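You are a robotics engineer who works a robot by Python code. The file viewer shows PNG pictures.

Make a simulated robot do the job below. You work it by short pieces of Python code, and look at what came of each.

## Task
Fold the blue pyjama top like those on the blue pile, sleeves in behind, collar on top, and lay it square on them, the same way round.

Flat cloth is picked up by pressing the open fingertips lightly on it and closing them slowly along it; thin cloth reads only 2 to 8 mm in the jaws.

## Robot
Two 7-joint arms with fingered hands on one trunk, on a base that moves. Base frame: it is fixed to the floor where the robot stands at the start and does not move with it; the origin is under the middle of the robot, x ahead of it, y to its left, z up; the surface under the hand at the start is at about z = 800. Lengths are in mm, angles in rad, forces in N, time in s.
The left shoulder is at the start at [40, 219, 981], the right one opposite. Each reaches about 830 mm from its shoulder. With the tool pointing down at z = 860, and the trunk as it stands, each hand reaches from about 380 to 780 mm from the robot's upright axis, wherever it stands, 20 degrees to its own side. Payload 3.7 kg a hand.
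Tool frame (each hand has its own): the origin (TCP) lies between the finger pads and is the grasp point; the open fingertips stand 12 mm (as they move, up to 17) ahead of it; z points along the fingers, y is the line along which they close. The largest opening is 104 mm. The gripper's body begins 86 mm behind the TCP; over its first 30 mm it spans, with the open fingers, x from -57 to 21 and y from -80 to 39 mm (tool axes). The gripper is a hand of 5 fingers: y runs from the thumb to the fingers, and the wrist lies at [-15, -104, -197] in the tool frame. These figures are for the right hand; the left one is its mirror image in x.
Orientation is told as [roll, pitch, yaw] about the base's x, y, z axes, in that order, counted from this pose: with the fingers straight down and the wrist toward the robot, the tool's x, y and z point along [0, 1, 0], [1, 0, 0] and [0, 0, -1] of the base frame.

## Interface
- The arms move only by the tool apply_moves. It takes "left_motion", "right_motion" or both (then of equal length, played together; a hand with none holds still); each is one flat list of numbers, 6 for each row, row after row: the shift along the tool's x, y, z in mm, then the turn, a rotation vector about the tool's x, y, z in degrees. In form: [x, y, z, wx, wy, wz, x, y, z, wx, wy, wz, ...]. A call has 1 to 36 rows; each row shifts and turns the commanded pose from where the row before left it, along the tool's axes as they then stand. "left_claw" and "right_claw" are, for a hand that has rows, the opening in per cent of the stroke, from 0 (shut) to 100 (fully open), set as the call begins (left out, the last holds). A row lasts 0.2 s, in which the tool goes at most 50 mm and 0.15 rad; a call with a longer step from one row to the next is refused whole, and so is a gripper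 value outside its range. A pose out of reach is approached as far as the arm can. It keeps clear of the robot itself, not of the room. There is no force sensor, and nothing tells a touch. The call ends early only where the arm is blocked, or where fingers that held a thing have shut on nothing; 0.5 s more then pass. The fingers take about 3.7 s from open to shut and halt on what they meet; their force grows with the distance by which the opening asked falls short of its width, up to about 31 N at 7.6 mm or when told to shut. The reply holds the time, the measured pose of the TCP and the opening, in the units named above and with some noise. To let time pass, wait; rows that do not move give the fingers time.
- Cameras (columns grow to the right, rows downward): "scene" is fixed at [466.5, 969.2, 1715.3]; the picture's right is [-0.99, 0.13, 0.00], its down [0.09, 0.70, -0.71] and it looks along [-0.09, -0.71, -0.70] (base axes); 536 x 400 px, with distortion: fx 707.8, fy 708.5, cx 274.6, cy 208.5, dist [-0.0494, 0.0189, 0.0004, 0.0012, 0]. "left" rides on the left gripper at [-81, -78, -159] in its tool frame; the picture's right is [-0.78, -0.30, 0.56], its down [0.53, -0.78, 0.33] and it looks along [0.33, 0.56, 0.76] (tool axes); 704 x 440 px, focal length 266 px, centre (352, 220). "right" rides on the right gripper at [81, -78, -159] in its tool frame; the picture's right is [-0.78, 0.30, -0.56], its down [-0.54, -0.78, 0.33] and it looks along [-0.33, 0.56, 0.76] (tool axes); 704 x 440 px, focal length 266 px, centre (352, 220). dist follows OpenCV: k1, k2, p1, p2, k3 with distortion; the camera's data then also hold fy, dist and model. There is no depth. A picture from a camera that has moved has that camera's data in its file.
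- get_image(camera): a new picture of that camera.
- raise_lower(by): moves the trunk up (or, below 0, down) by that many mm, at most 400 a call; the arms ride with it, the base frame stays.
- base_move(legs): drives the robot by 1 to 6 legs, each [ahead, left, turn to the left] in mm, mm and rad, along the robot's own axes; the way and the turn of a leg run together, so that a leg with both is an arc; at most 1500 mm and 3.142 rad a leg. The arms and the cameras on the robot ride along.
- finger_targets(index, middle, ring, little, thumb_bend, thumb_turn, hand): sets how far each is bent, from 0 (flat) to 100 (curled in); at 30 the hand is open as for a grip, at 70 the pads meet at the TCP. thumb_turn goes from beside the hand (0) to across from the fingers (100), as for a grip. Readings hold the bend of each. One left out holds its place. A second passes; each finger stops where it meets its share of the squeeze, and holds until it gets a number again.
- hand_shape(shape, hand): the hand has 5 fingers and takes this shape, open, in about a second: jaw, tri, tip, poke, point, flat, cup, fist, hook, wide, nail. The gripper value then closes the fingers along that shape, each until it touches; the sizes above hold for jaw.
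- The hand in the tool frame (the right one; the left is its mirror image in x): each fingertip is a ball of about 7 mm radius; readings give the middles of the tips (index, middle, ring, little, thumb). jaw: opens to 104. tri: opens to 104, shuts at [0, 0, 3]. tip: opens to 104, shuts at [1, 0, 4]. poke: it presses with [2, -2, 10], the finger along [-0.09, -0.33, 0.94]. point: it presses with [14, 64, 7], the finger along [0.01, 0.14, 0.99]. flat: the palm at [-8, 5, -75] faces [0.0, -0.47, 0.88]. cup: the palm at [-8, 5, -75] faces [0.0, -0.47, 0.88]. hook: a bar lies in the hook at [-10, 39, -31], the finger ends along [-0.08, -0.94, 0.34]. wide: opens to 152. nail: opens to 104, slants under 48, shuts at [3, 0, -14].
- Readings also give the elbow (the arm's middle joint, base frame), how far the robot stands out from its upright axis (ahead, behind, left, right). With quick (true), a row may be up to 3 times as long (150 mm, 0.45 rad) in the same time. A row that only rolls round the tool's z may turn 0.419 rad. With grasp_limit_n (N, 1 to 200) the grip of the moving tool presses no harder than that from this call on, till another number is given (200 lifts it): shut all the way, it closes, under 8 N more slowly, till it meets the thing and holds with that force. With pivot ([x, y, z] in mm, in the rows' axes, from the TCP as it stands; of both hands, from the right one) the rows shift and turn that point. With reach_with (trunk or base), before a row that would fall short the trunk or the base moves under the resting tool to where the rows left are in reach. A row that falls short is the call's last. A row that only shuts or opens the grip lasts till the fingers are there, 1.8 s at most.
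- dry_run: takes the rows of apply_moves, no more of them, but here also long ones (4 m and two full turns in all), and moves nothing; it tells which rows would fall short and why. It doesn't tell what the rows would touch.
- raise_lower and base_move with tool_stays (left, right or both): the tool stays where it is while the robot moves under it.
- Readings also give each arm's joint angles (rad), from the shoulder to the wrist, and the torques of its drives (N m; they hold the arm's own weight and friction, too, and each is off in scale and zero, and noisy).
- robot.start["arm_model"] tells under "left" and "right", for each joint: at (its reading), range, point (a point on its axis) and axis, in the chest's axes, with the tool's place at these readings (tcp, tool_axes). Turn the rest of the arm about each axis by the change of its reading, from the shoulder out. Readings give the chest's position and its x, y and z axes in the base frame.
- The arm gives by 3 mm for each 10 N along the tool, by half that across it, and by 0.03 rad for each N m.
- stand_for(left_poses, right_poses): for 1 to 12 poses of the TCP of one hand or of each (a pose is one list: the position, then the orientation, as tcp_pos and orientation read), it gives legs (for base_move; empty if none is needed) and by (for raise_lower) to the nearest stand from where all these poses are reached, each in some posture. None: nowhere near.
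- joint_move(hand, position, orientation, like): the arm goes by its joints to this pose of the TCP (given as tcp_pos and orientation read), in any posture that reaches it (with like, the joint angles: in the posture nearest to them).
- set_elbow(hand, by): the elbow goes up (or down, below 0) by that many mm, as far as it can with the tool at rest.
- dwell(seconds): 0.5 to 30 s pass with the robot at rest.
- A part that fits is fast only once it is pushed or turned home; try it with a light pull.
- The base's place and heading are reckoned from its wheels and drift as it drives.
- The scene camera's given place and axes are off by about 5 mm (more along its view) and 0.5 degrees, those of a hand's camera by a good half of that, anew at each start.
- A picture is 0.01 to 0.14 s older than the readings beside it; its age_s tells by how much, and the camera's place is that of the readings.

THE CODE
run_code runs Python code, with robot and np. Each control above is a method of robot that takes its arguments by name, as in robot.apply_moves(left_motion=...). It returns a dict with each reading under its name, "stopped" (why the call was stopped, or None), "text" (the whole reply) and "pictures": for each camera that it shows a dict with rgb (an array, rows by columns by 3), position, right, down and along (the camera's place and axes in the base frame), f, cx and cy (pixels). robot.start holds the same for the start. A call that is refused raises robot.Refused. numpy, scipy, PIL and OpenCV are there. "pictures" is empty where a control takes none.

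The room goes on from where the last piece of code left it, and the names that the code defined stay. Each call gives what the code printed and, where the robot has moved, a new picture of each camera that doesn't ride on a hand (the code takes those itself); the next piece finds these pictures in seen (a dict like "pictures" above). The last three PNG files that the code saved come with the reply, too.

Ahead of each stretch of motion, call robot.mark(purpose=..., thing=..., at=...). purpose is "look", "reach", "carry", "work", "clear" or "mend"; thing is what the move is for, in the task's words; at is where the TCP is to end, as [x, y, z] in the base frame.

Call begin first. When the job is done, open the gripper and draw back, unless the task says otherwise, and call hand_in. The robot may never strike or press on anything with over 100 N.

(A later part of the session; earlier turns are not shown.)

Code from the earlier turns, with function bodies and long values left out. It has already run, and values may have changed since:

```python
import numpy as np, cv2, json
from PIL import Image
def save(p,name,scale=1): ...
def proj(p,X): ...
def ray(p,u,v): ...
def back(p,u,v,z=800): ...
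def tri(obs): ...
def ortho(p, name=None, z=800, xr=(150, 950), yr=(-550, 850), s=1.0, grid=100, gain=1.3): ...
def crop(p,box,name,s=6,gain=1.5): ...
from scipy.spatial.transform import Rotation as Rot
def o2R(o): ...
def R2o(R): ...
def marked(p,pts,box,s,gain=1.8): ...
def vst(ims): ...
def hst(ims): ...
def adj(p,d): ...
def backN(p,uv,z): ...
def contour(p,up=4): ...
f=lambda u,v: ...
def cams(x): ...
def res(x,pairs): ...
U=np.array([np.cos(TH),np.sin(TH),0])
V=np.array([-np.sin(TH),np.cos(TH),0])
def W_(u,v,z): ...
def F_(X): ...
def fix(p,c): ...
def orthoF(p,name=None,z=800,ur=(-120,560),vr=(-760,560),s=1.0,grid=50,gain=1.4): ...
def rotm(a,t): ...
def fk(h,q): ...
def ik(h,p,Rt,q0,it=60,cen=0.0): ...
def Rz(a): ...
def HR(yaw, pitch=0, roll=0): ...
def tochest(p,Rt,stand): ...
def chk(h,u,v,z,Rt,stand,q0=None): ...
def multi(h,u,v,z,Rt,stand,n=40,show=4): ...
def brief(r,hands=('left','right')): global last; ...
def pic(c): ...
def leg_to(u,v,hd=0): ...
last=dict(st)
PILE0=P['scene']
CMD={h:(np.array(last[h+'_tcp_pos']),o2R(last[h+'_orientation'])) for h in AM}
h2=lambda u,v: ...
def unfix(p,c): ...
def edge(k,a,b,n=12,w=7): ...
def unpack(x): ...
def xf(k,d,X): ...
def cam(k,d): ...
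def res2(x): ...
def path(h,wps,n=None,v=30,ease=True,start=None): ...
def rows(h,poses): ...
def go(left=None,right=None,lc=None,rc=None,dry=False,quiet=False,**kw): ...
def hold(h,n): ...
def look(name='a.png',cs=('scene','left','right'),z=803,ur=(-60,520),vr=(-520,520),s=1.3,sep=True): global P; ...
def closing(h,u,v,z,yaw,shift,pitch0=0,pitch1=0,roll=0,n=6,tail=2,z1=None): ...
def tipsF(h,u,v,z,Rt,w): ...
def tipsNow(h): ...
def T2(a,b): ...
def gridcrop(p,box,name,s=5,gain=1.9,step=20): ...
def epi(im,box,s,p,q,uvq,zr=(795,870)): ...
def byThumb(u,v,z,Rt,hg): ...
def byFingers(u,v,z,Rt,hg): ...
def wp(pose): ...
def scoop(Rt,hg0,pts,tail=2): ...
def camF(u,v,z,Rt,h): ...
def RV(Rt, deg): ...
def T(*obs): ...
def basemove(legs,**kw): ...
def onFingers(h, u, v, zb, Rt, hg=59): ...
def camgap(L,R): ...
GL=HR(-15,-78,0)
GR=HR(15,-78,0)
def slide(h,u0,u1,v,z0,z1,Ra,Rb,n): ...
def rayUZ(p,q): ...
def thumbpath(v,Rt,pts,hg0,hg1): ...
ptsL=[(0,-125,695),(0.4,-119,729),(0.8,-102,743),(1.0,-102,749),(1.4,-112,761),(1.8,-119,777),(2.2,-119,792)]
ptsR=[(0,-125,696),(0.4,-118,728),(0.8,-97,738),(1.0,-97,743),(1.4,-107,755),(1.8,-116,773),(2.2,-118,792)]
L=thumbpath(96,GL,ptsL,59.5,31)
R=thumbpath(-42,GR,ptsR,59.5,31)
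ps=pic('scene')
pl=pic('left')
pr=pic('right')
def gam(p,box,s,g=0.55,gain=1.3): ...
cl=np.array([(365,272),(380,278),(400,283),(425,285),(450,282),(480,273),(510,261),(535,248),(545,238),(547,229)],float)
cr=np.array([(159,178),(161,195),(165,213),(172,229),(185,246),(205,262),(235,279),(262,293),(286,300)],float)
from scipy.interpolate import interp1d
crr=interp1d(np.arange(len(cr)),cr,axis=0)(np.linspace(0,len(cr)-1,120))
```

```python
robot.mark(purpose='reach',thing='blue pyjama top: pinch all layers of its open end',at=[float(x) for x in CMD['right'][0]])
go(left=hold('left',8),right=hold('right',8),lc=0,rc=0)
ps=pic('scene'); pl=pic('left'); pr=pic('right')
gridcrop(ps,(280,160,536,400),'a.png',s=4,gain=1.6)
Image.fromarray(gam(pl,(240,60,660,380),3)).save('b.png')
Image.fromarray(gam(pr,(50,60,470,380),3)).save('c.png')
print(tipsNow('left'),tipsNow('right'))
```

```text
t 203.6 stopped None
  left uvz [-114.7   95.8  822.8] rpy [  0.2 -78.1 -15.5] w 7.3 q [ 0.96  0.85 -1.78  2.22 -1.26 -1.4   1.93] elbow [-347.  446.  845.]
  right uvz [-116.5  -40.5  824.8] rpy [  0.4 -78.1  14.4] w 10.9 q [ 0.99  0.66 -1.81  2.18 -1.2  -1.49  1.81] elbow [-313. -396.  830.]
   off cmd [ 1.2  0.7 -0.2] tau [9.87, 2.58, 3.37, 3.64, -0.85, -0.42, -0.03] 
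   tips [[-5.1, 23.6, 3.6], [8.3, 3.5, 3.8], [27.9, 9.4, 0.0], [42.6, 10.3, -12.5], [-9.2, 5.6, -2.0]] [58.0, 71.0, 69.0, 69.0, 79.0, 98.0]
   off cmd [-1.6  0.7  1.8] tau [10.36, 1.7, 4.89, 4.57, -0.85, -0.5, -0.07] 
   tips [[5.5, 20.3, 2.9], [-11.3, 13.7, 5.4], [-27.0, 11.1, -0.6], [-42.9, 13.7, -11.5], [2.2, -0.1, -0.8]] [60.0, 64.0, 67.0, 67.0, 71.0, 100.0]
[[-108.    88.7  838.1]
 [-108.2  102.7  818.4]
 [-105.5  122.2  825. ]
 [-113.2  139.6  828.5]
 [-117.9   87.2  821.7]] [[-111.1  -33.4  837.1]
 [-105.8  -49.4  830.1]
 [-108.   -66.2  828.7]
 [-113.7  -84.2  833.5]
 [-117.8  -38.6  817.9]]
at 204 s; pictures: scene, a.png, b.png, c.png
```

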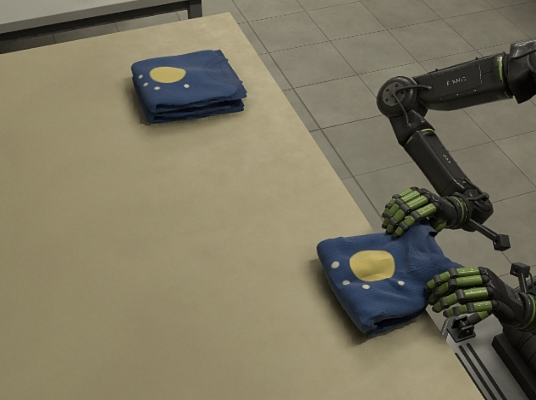

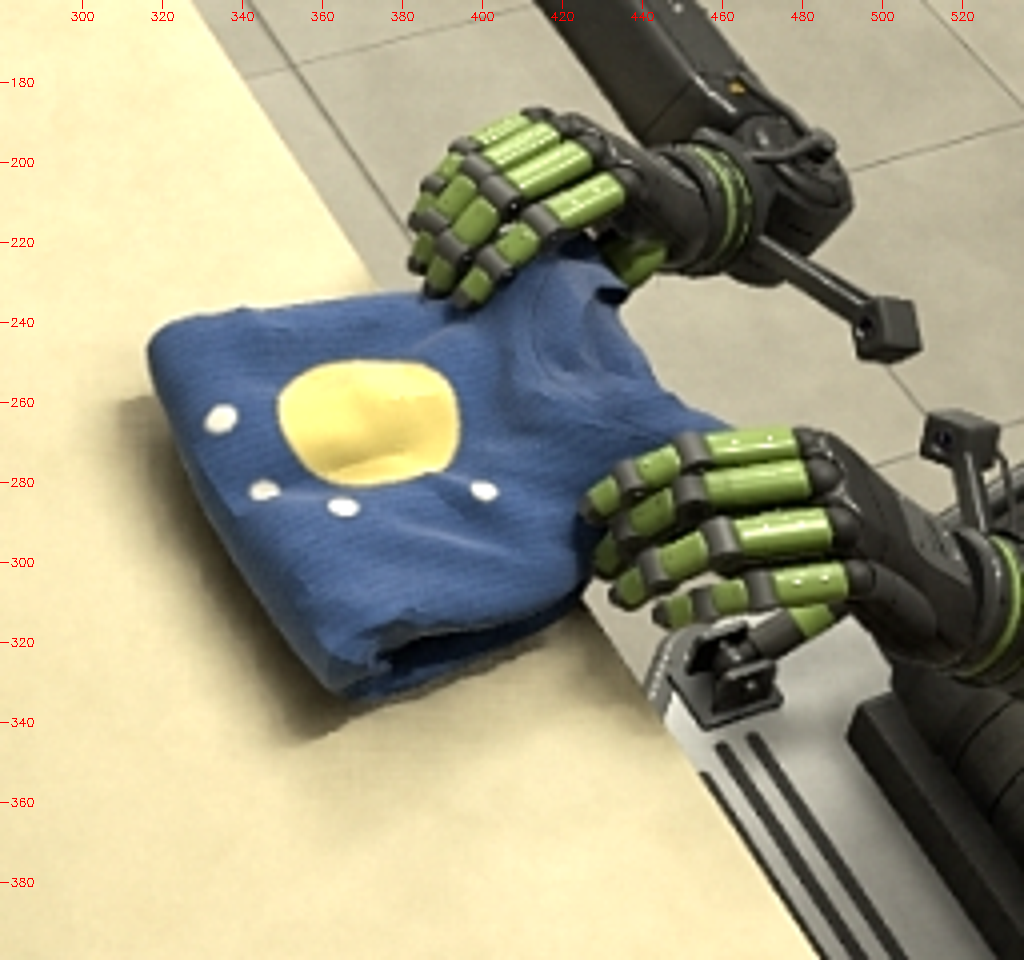

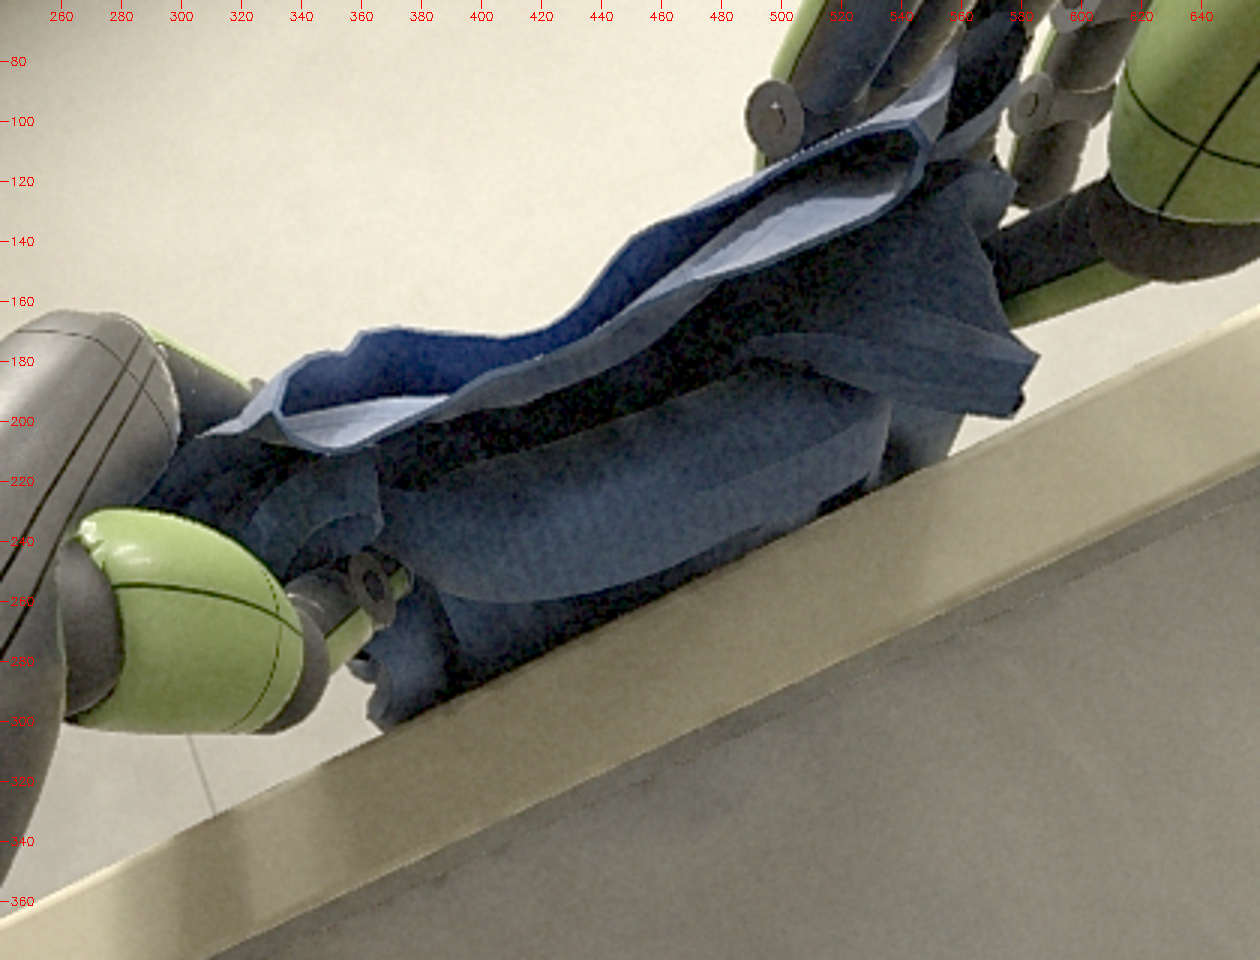

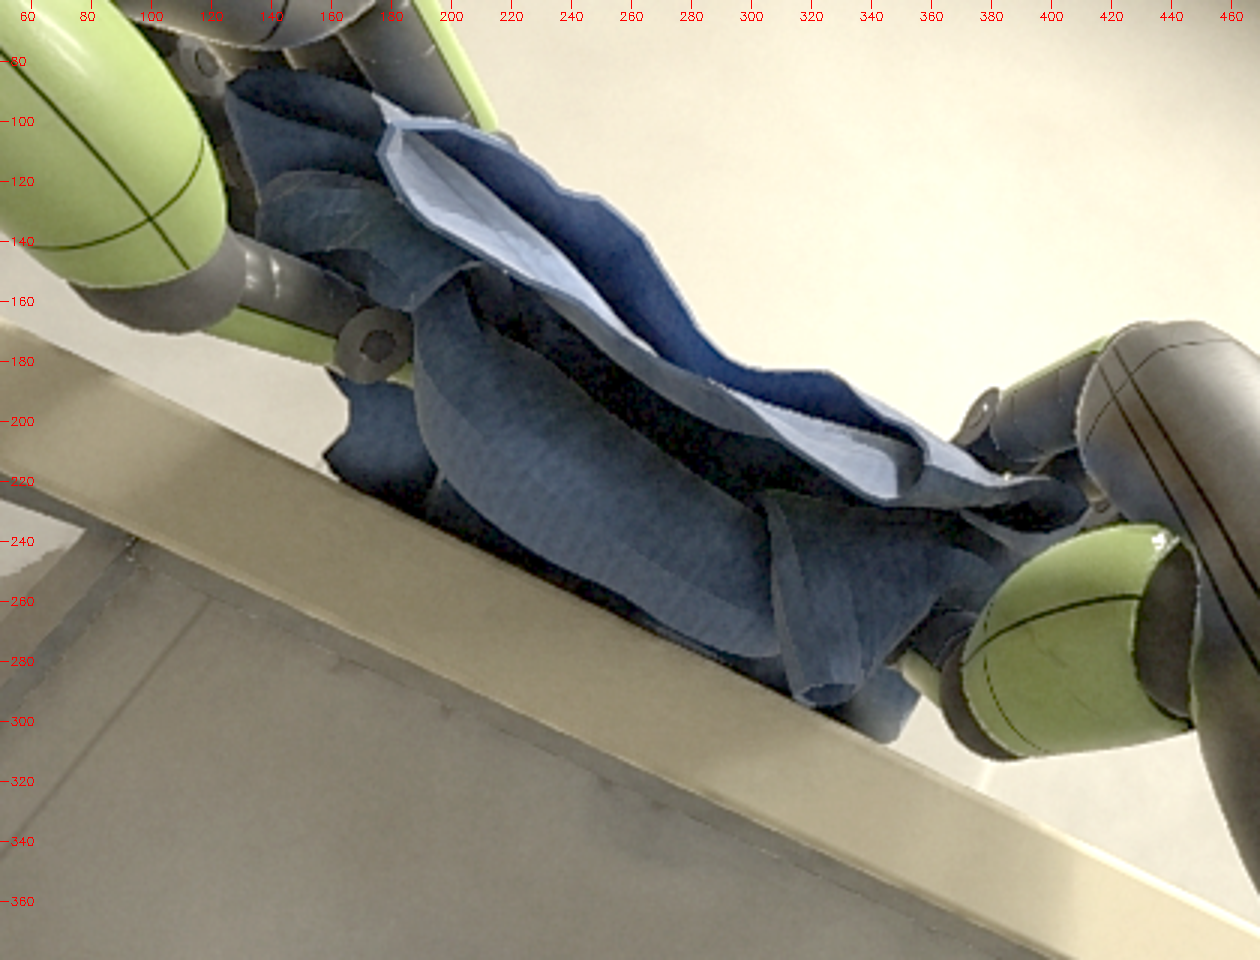

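```python
pL=F_(CMD['left'][0]); pR=F_(CMD['right'][0]); print(pL,pR)
way=[(-100,885,12),(-50,945,28),(15,990,40),(60,1050,45)]
L=path('left',[(u,pL[1],z,RV(GL,a)) for u,z,a in way],n=16)
R=path('right',[(u,pR[1],z,RV(GR,a)) for u,z,a in way],n=16)
go(left=L,right=R,dry=True)
robot.mark(purpose='carry',thing='blue pyjama top: lift it by its open end',at=[float(x) for x in R[-1][0]])
go(left=L,right=R)
ps=pic('scene'); pl=pic('left'); pr=pic('right')
gridcrop(ps,(180,100,460,380),'a.png',s=4,gain=1.6)
Image.fromarray(gam(pl,(0,0,704,440),2,g=.7,gain=1.2)).save('b.png')
Image.fromarray(gam(pr,(0,0,704,440),2,g=.7,gain=1.2)).save('c.png')
```

```text
[-115.892   95.167  823.009] [-114.892  -41.167  823.009]
16 {'left': (np.float64(28.9), np.float64(0.089)), 'right': (np.float64(28.9), np.float64(0.089))} every row is in reach
left fingertips at the last pose, as now bent (base frame): [[301.0, 330.0, 1061.0], [277.0, 340.0, 1046.0], [286.0, 361.0, 1050.0], [280.0, 376.0, 1058.0], [284.0, 322.0, 1059.0]]
right fingertips at the last pose, as now bent (base frame): [[323.0, 209.0, 1061.0], [324.0, 192.0, 1052.0], [327.0, 176.0, 1052.0], [328.0, 157.0, 1059.0], [307.0, 199.0, 1053.0]]
t 211.7 stopped None
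  left uvz [  60.6   95.2 1049.9] rpy [-12.4 -33.4  -4.3] w 6.2 q [ 1.81  0.66 -1.35  1.68  0.87 -1.05  1.12] elbow [-274.  400. 1050.]
  right uvz [  59.5  -41.7 1051.3] rpy [ 12.5 -33.1   3.7] w 9.0 q [ 1.72  0.5  -1.21  1.63  0.76 -1.18  1.12] elbow [-246. -352. 1033.]
   off cmd [ 0.6  0.  -0.1] tau [15.97, -1.39, 5.23, -0.94, -0.62, 0.82, -0.08] 
   tips [[-5.1, 23.6, 3.6], [9.3, -4.2, 0.8], [27.9, 9.4, 0.0], [42.5, 10.2, -12.0], [-12.5, 7.5, -2.6]] [58.0, 73.0, 69.0, 70.0, 80.0, 97.0]
   off cmd [-0.5 -0.6  1.3] tau [15.75, 0.86, 6.62, 0.57, -0.8, 0.44, -0.02] 
   tips [[5.0, 20.0, 2.8], [-13.0, 10.9, 4.6], [-26.9, 10.2, -0.5], [-43.5, 11.6, -11.7], [2.5, 0.4, -0.2]] [61.0, 66.0, 68.0, 68.0, 72.0, 100.0]
at 213 s; pictures: scene, a.png, b.png, c.png
```

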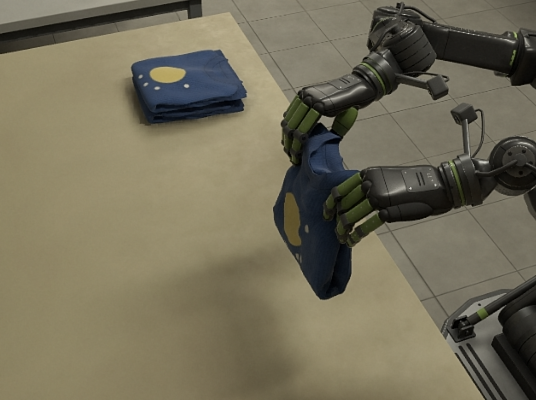

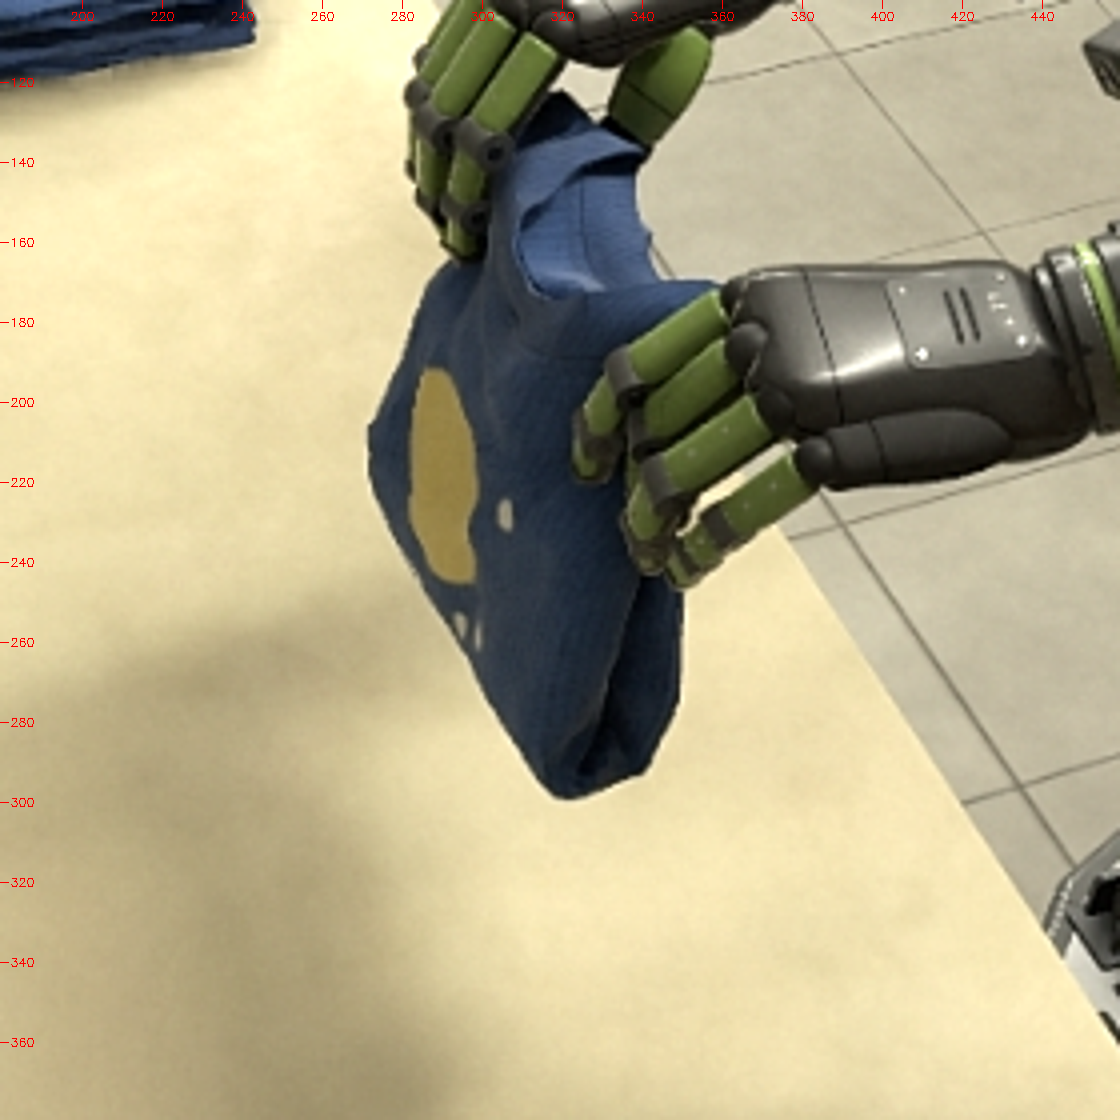

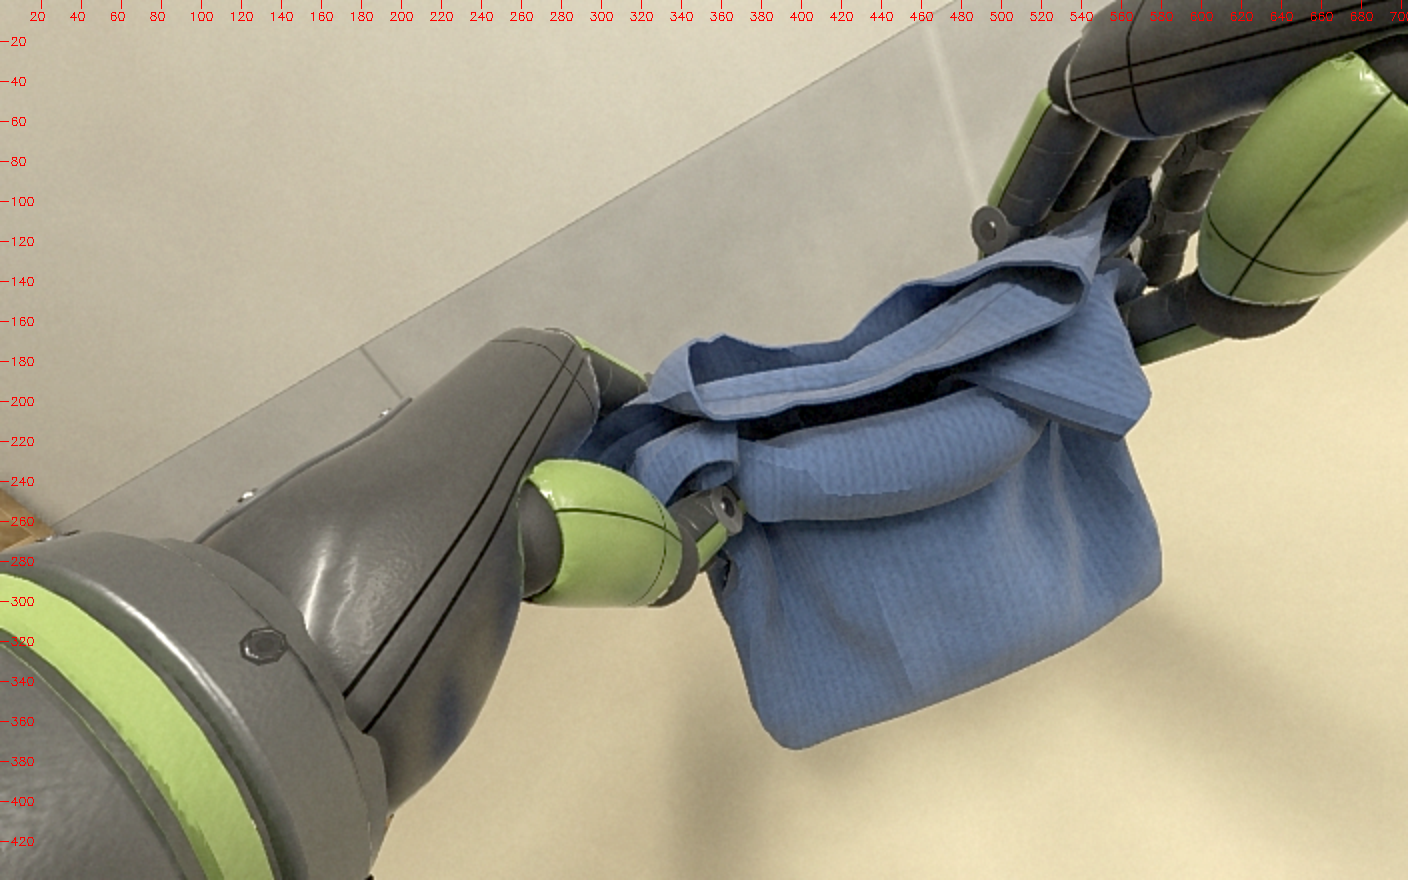

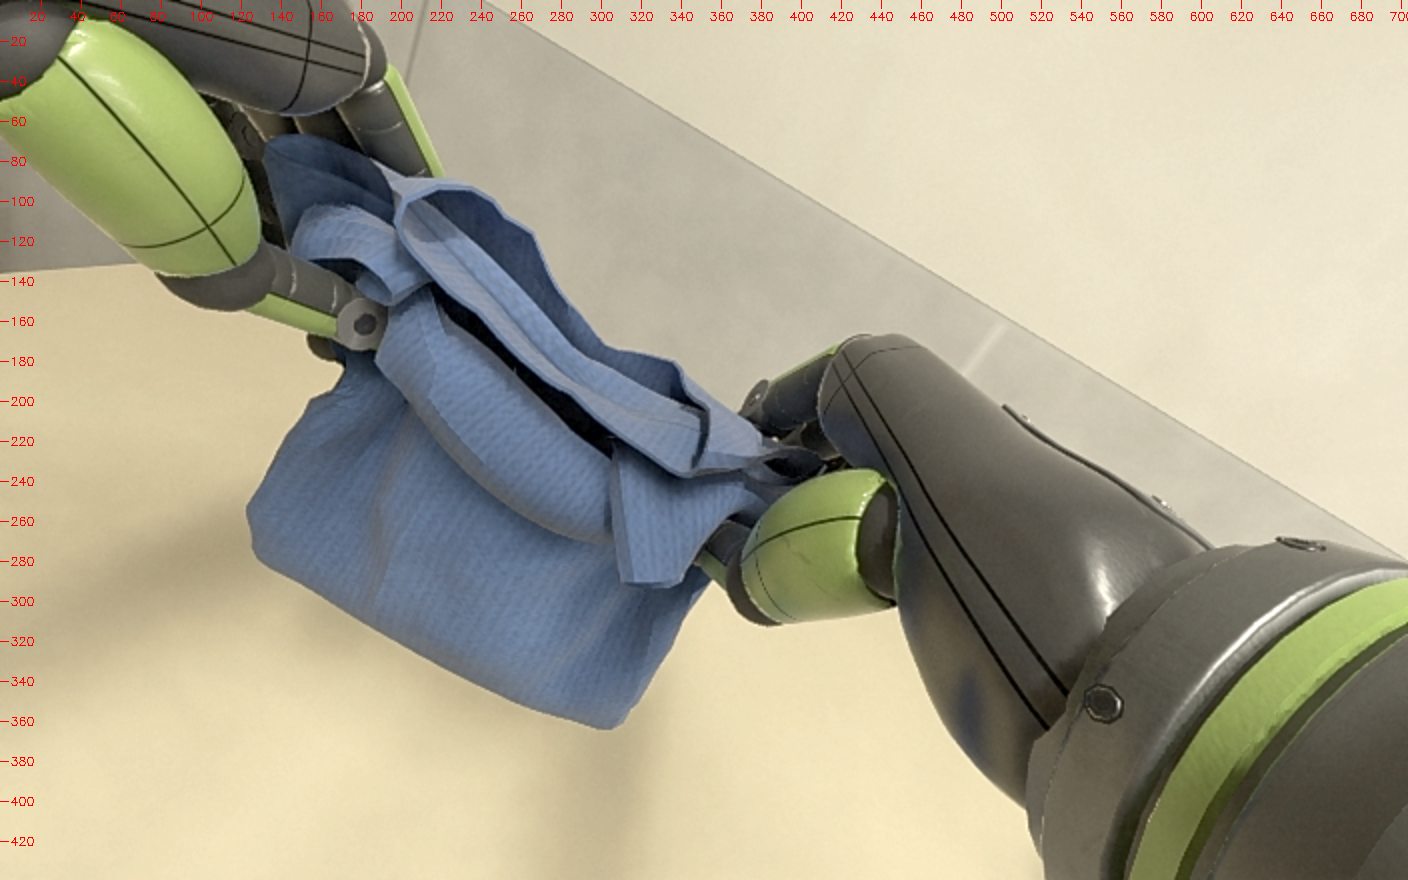

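```python
print('corner L',T((pl,392,373),(pr,125,272),(ps,322,299)))
print('corner R',T((pl,580,292),(pr,306,364)))
hang={'left':pl,'right':pr,'scene':ps}
leg=leg_to(-515,-606,-4); print(leg)
robot.mark(purpose='carry',thing='blue pyjama top: over to the blue pile',at=[float(x) for x in W_(105,-695,1050)])
r=basemove([leg])
ps=pic('scene'); pl=pic('left'); pr=pic('right')
gridcrop(ps,(100,0,320,150),'a.png',s=6,gain=1.7)
Image.fromarray(gam(pl,(0,0,704,440),2,g=.7,gain=1.2)).save('b.png')
Image.fromarray(gam(pr,(0,0,704,440),2,g=.7,gain=1.2)).save('c.png')
print(r['left_fingertips'],r['right_fingertips'])
```

```text
corner L (array([ 83. , 121.6, 922.1]), [array([ -0.3, -10.9]), array([12.6,  1.2]), array([11.1,  5.5])])
corner R (array([ 72.2, -59.5, 917.5]), [array([-2.6, -3.6]), array([-1.9,  3.5])])
[77.41234390684787, -606.0716850340485, -0.0671376720844706]
t 216.4 stopped None
  left uvz [ 120. -575. 1050.] rpy [-12.5 -33.5  -8.9] w 6.2 q [ 1.81  0.66 -1.35  1.68  0.87 -1.05  1.12] elbow [-188. -245. 1050.]
  right uvz [ 107.3 -711.5 1051.1] rpy [ 12.4 -33.1  -1. ] w 9.0 q [ 1.72  0.5  -1.21  1.64  0.76 -1.18  1.12] elbow [-223. -997. 1033.]
[-133.1, -484.9, 0.131] [-513. -615.  983.]
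[[-5.1, 23.6, 3.6], [9.3, -4.2, 0.8], [27.9, 9.4, 0.0], [42.5, 10.2, -12.0], [-12.5, 7.5, -2.6]] [[5.0, 20.0, 2.8], [-13.0, 10.9, 4.6], [-26.9, 10.2, -0.5], [-43.5, 11.6, -11.7], [3.0, 0.8, -0.1]]
at 217 s; pictures: scene, a.png, b.png, c.png
```

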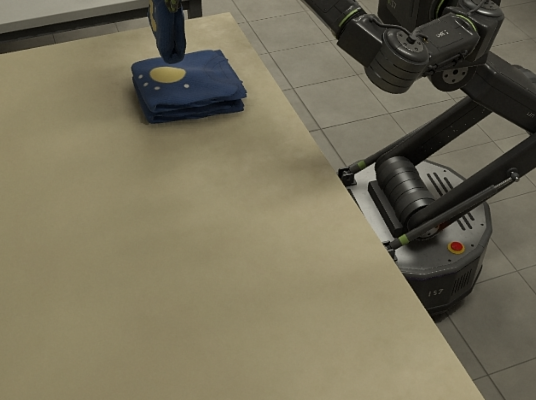

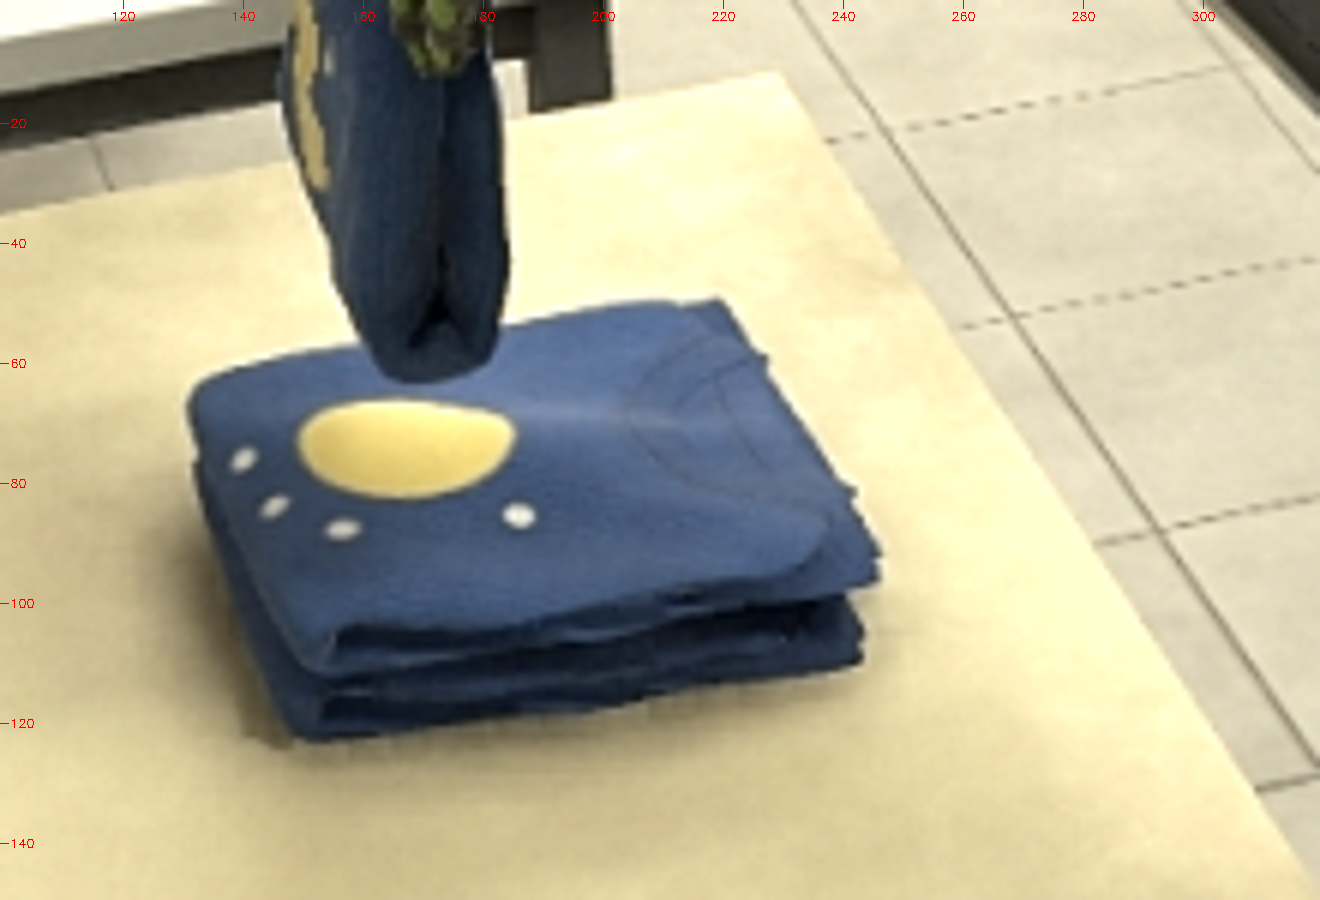

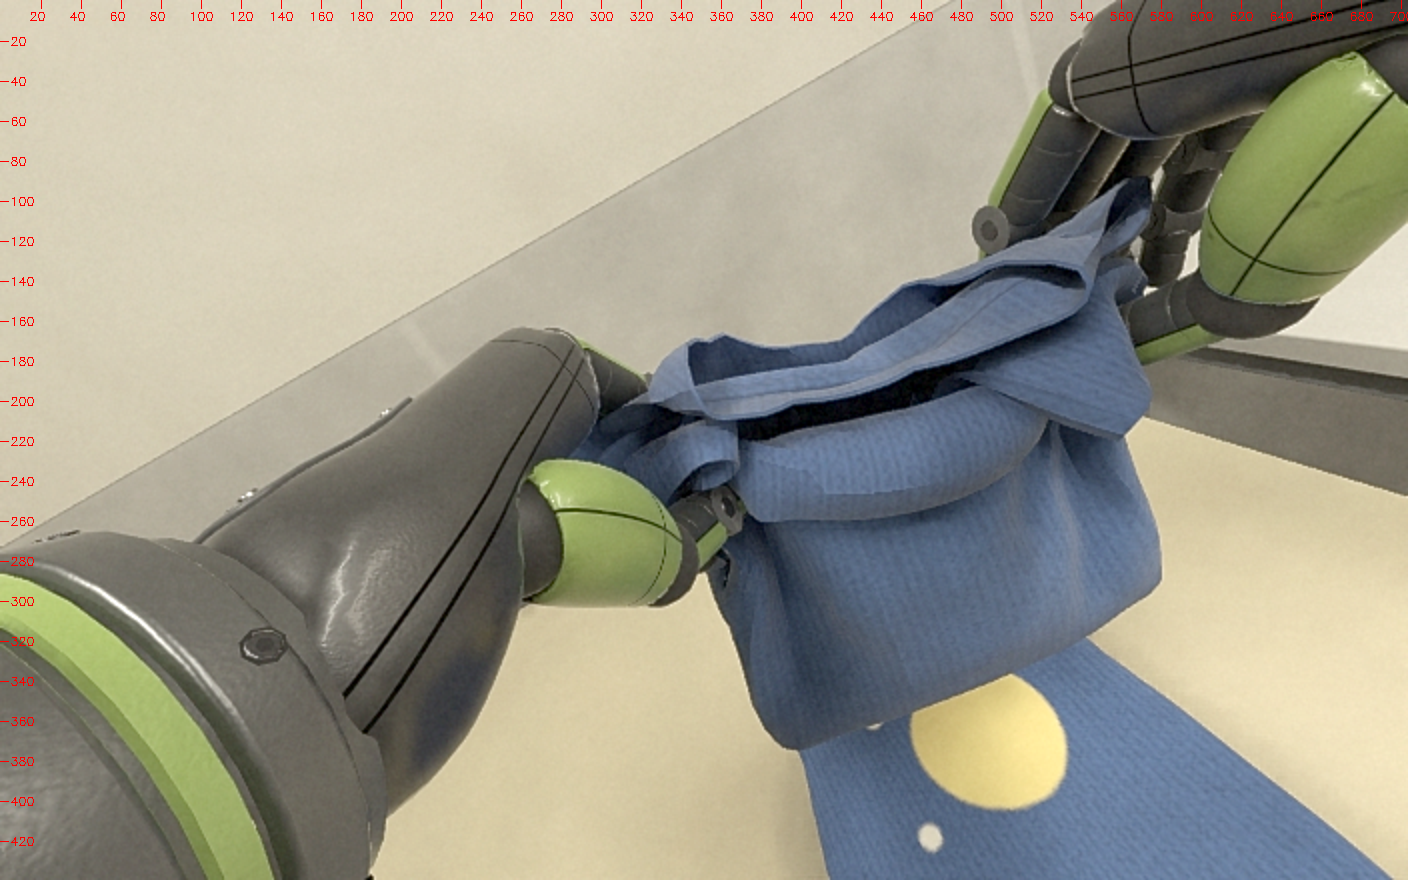

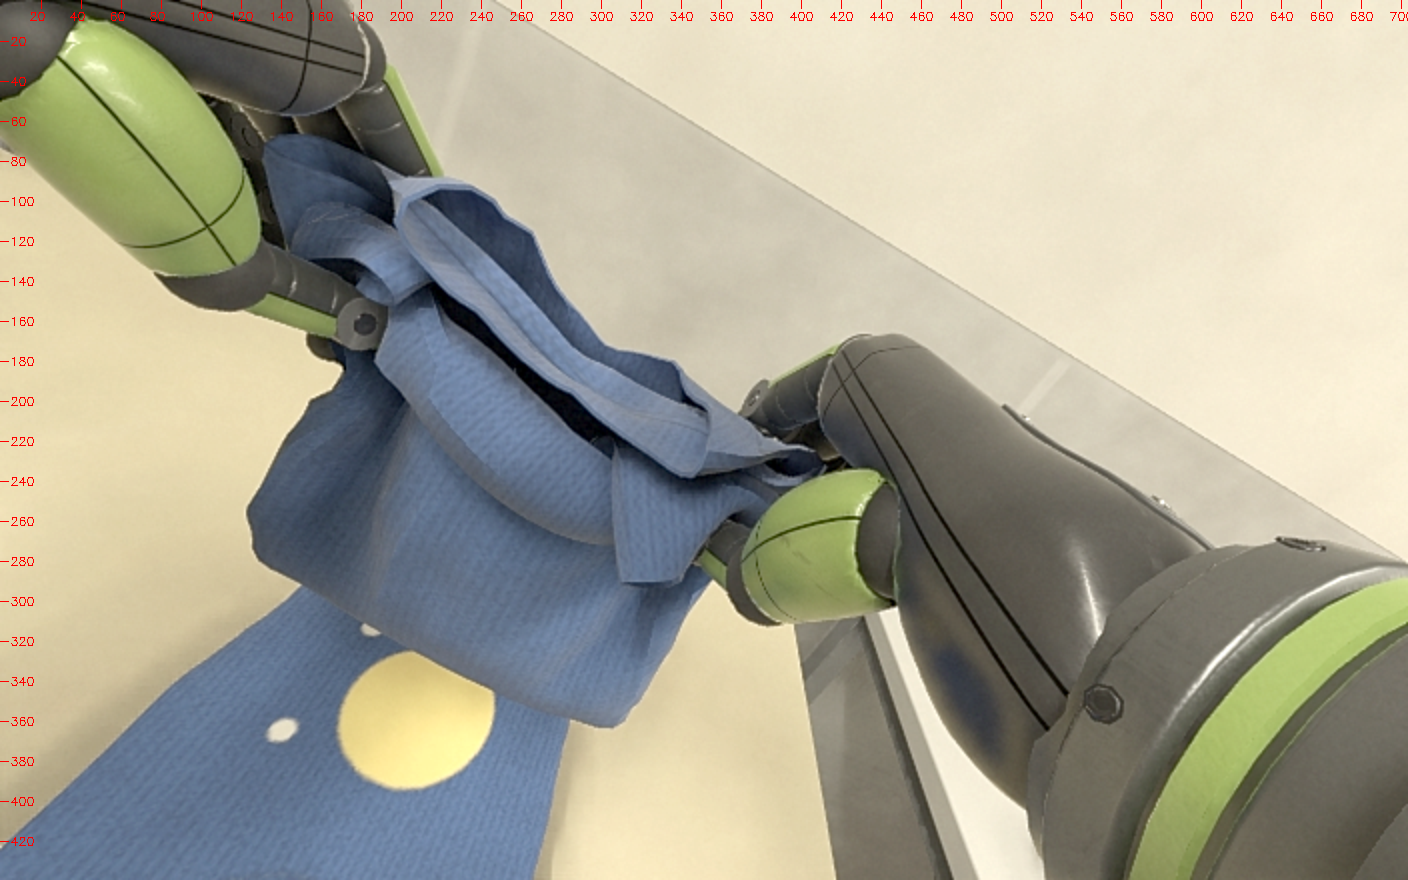

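```python
from scipy import ndimage as ni
def blob(p,q,rad=12,kind='white'):
    im=p['rgb'].astype(float); y0,x0=int(q[1]),int(q[0]); ys=slice(max(0,y0-rad),y0+rad+1); xs=slice(max(0,x0-rad),x0+rad+1)
    a=im[ys,xs,0]; w=np.clip(a-(np.median(a)+0.25*(a.max()-np.median(a))),0,None) if kind=='white' else (a>(a.max()+a.min())/2)*1.
    lab,n=ni.label(w>0); k=lab[y0-ys.start,x0-xs.start]; w=w*(lab==k)
    c=ni.center_of_mass(w); return (c[1]+xs.start,c[0]+ys.start)
a=blob(pl,(465,418)); b=blob(pr,(141,364)); c=blob(ps,(186,85),5); print(a,b,c)
print('star1 hands',T((pl,*a),(pr,*b))); S1=T((pl,*a),(pr,*b))[0]
print('star1 scene at that z',F_(back(ps,*c,S1[2])).round(1),'all',T((pl,*a),(pr,*b),(ps,*c)))
print('star2',T((pl,436,360),(pr,185,313)),F_(back(ps,156.3,87.5,857)).round(1))
print('moon',T((pl,494,369),(pr,208,359)),F_(back(ps,167,74,856)).round(1))
for z in (835,845):
    print('z',z)
    print(' L cam left edge',[F_(back(pl,*q,z)).round().tolist() for q in [(400,377),(406,408),(414,438)]])
    print(' L cam right edge',[F_(back(pl,*q,z)).round().tolist() for q in [(545,319),(620,376),(696,438)]])
    print(' R cam left edge',[F_(back(pr,*q,z)).round().tolist() for q in [(148,294),(84,343),(2,423)]])
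    print(' R cam right edge',[F_(back(pr,*q,z)).round().tolist() for q in [(283,362),(275,400),(265,438)]])
print('scene: top garment hem L',F_(back(ps,246,96,824)).round(),'hem R',F_(back(ps,219.5,49.5,828)).round(),'collar',F_(back(ps,242,81,832)).round(),F_(back(ps,227.5,59,832)).round())
print('scene: far L',F_(back(ps,153,110,835)).round(),'far R',F_(back(ps,131,66,846)).round(),' lower: hem L',F_(back(ps,243,109.5,800)).round(),'far L',F_(back(ps,149,122,803)).round())
print('my corners',T((pl,392,373),(pr,125,272)),T((pl,580,292),(pr,306,364)))
orthoF(pl,'a.png',z=845,ur=(-40,300),vr=(-800,-460),s=2.5,gain=1.7)
orthoF(pr,'b.png',z=845,ur=(-40,300),vr=(-800,-460),s=2.5,gain=1.7)
orthoF(PILE0,'c.png',z=845,ur=(-40,300),vr=(-800,-460),s=2.5,gain=1.7)
```

```text
(np.float64(464.7903687396808), np.float64(418.3016510731976)) (np.float64(140.74970261697067), np.float64(364.6048027359239)) (np.float64(186.04738760631835), np.float64(85.47023086269745))
star1 hands (array([ 123.7, -585.6,  825.6]), [array([-0.4, -0.9]), array([-0.6,  0.8])])
star1 scene at that z [ 105.5 -616.8  825.6] all (array([ 112.6, -588.1,  845.4]), [array([ 1.8, -1.1]), array([-3.3,  0.2]), array([-0.5,  0. ])])
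star2 (array([ 187.1, -590.1,  837.7]), [array([-0.5, -1. ]), array([-0.7,  0.9])]) [ 176.3 -585.7  857. ]
moon (array([ 150.6, -641.8,  827.4]), [array([-0.6, -1.1]), array([-0.7,  1. ])]) [ 142.2 -629.5  856. ]
z 835
 L cam left edge [[192.0, -539.0, 835.0], [155.0, -533.0, 835.0], [125.0, -530.0, 835.0]]
 L cam right edge [[164.0, -724.0, 835.0], [87.0, -726.0, 835.0], [37.0, -724.0, 835.0]]
 R cam left edge [[197.0, -539.0, 835.0], [121.0, -532.0, 835.0], [52.0, -536.0, 835.0]]
 R cam right edge [[176.0, -726.0, 835.0], [130.0, -730.0, 835.0], [93.0, -731.0, 835.0]]
z 845
 L cam left edge [[184.0, -541.0, 845.0], [149.0, -535.0, 845.0], [120.0, -532.0, 845.0]]
 L cam right edge [[158.0, -720.0, 845.0], [83.0, -721.0, 845.0], [34.0, -720.0, 845.0]]
 R cam left edge [[189.0, -543.0, 845.0], [116.0, -536.0, 845.0], [49.0, -540.0, 845.0]]
 R cam right edge [[169.0, -724.0, 845.0], [124.0, -728.0, 845.0], [88.0, -729.0, 845.0]]
scene: top garment hem L [  -6. -535.  824.] hem R [  -6. -730.  828.] collar [ -13. -581.  832.] [ -10. -678.  832.]
scene: far L [ 197. -540.  835.] far R [ 207. -705.  846.]  lower: hem L [   6. -522.  800.] far L [ 208. -545.  803.]
my corners (array([ 125.5, -551.4,  936.2]), [array([-1. , -2.8]), array([-2.3,  2.2])]) (array([ 118.9, -732. ,  916.8]), [array([-2.6, -3.6]), array([-1.9,  3.5])])
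at 217 s; pictures: a.png, b.png, c.png
```

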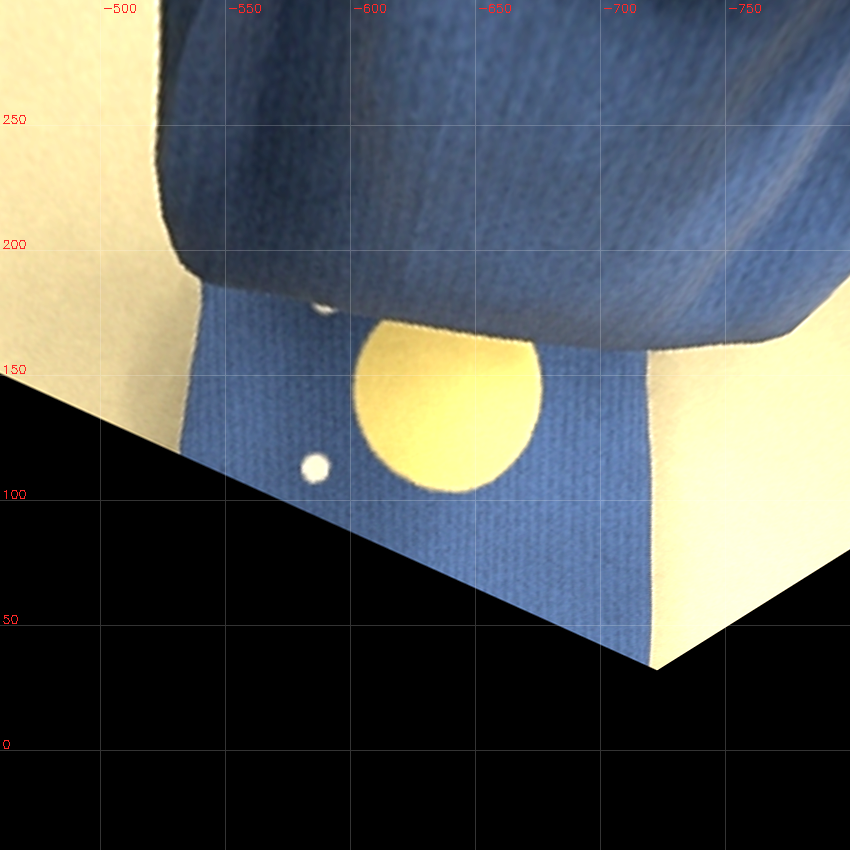

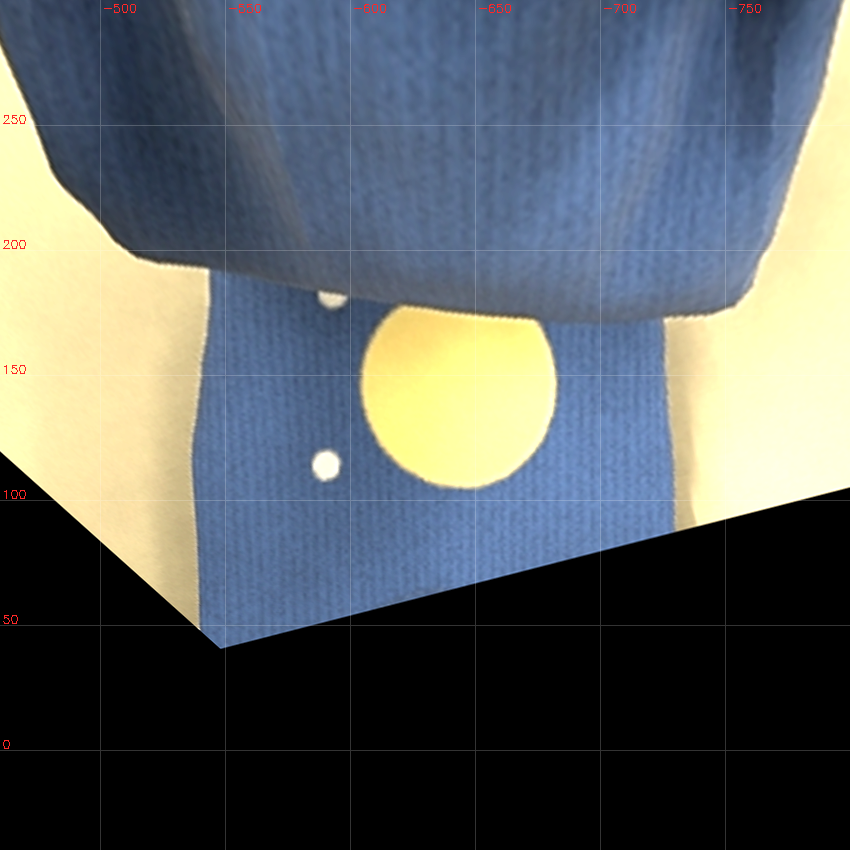

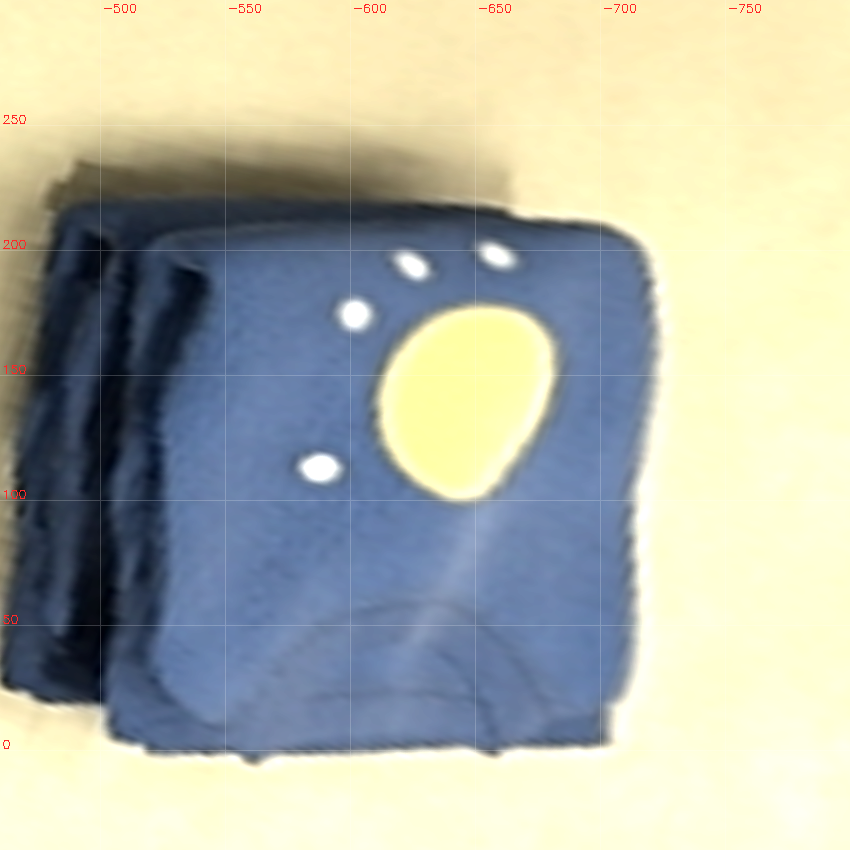

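```python
def backV(p,q,v):
    d=ray(p,*q); o=F_(p['position']); dd=np.array([d@U,d@V,d[2]]); return (o+dd*(v-o[1])/dd[1]).round(1)
print(tipsNow('left')+[0,0,7])
for X in tipsNow('left')[:4]+[0,0,7]: print(proj(ps,W_(*X)).round(1))
for q in [(169,63),(160,57),(182,58),(171,55),(184,42),(154,42)]: print(q,backV(ps,q,-548),backV(ps,q,-556))
print('left side before the move',[backV(hang['scene'],q,120).tolist() for q in [(321,299),(341,292),(313,290),(349,275)]])
def both(u,v,z,yaw,a,half=68.5):
    # poses of both hands about the pinch midpoint; a = turn about the pinch line, from the grip pose
    Ry=Rz(yaw); d=np.array([-np.sin(np.radians(yaw)),np.cos(np.radians(yaw))])*half
    return (u+d[0],v+d[1],z,Ry@RV(GL,a)),(u-d[0],v-d[1],z,Ry@RV(GR,a))
l,r_=both(113.5,-643,1050,-4.7,45)
print(F_(CMD['left'][0]),F_(CMD['right'][0]),l[:3],r_[:3],np.degrees(Rot.from_matrix(l[3]@CMD['left'][1].T).magnitude()))
way=[both(175,-632,1035,-1,45),both(200,-631,1005,0,45)]
L=path('left',[w[0] for w in way],n=8); R=path('right',[w[1] for w in way],n=8)
go(left=L,right=R,dry=True)
```

```text
[[ 139.8 -583.9 1061. ]
 [ 119.4 -565.9 1045.4]
 [ 135.2 -549.8 1050.2]
 [ 133.8 -532.5 1057.7]
 [ 121.5 -587.  1058.5]]
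[163.2  -4. ]
[176.5   5.8]
[170.3   8.7]
[172.9   9.2]
(169, 63) [ 150.1 -548.   933.8] [ 148.7 -556.   928.7]
(160, 57) [ 166.8 -548.   951.4] [ 165.4 -556.   946.5]
(182, 58) [ 122.6 -548.   939.4] [ 120.9 -556.   934.4]
(171, 55) [ 144.3 -548.   951.1] [ 142.7 -556.   946.2]
(184, 42) [ 115.3 -548.   974.7] [ 113.6 -556.   969.9]
(154, 42) [ 174.8 -548.   987.1] [ 173.5 -556.   982.4]
left side before the move [[101.7, 120.0, 940.5], [71.6, 120.0, 942.9], [114.7, 120.0, 965.4], [62.0, 120.0, 975.2]]
[ 119.239 -575.012 1050.   ] [ 108.028 -710.885 1050.   ] (np.float64(119.1127878411578), np.float64(-574.7303390029645), 1050) (np.float64(107.8872121588422), np.float64(-711.2696609970355), 1050) 0.016679381605154527
8 {'left': (np.float64(17.0), np.float64(0.019)), 'right': (np.float64(18.8), np.float64(0.019))} every row is in reach
left fingertips at the last pose, as now bent (base frame): [[578.0, -285.0, 1016.0], [554.0, -274.0, 1001.0], [564.0, -253.0, 1006.0], [557.0, -238.0, 1014.0], [561.0, -293.0, 1014.0]]
right fingertips at the last pose, as now bent (base frame): [[600.0, -406.0, 1015.0], [600.0, -423.0, 1006.0], [602.0, -438.0, 1007.0], [605.0, -457.0, 1015.0], [584.0, -413.0, 1007.0]]
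at 221 s; pictures: scene
```

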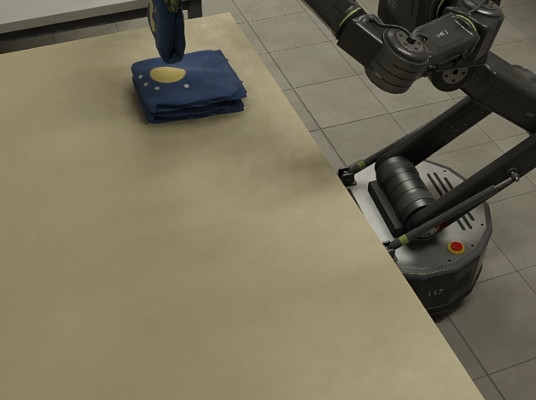

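```python
def loopz(p,q,off=22,r=20):
    d=ray(p,*q); o=F_(p['position']); dd=np.array([d@U,d@V,d[2]])
    mid=(F_(CMD['left'][0])+F_(CMD['right'][0]))/2; a=np.radians(-4.7); Rm=np.array([[np.cos(a),np.sin(a),0],[-np.sin(a),np.cos(a),0],[0,0,1]])
    o=Rm@(o-mid); dd=Rm@dd; t=(off-o[0])/dd[0]; X=o+dd*t; sl=np.arctan2(-dd[2],dd[0])
    zc=X[2]+r/np.cos(sl); tt=t-r*np.tan(sl)/np.hypot(dd[0],dd[2])
    return (o+dd*tt)[1].round(),(zc-r).round()
for off in (14,22):
    print(off,[loopz(pl,q,off) for q in [(398,374),(440,362),(480,346),(520,329),(560,309)]])
    print(off,[loopz(pr,q,off) for q in [(132,280),(170,302),(210,325),(250,346),(300,364)]])
```

```text
14 [(np.float64(87.0), np.float64(-122.0)), (np.float64(50.0), np.float64(-131.0)), (np.float64(13.0), np.float64(-134.0)), (np.float64(-24.0), np.float64(-136.0)), (np.float64(-60.0), np.float64(-135.0))]
14 [(np.float64(79.0), np.float64(-115.0)), (np.float64(45.0), np.float64(-120.0)), (np.float64(7.0), np.float64(-124.0)), (np.float64(-32.0), np.float64(-127.0)), (np.float64(-79.0), np.float64(-120.0))]
22 [(np.float64(89.0), np.float64(-132.0)), (np.float64(51.0), np.float64(-142.0)), (np.float64(12.0), np.float64(-145.0)), (np.float64(-27.0), np.float64(-148.0)), (np.float64(-65.0), np.float64(-146.0))]
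22 [(np.float64(85.0), np.float64(-125.0)), (np.float64(49.0), np.float64(-130.0)), (np.float64(9.0), np.float64(-135.0)), (np.float64(-32.0), np.float64(-137.0)), (np.float64(-81.0), np.float64(-131.0))]
at 221 s; pictures: none, as the robot has not moved
```

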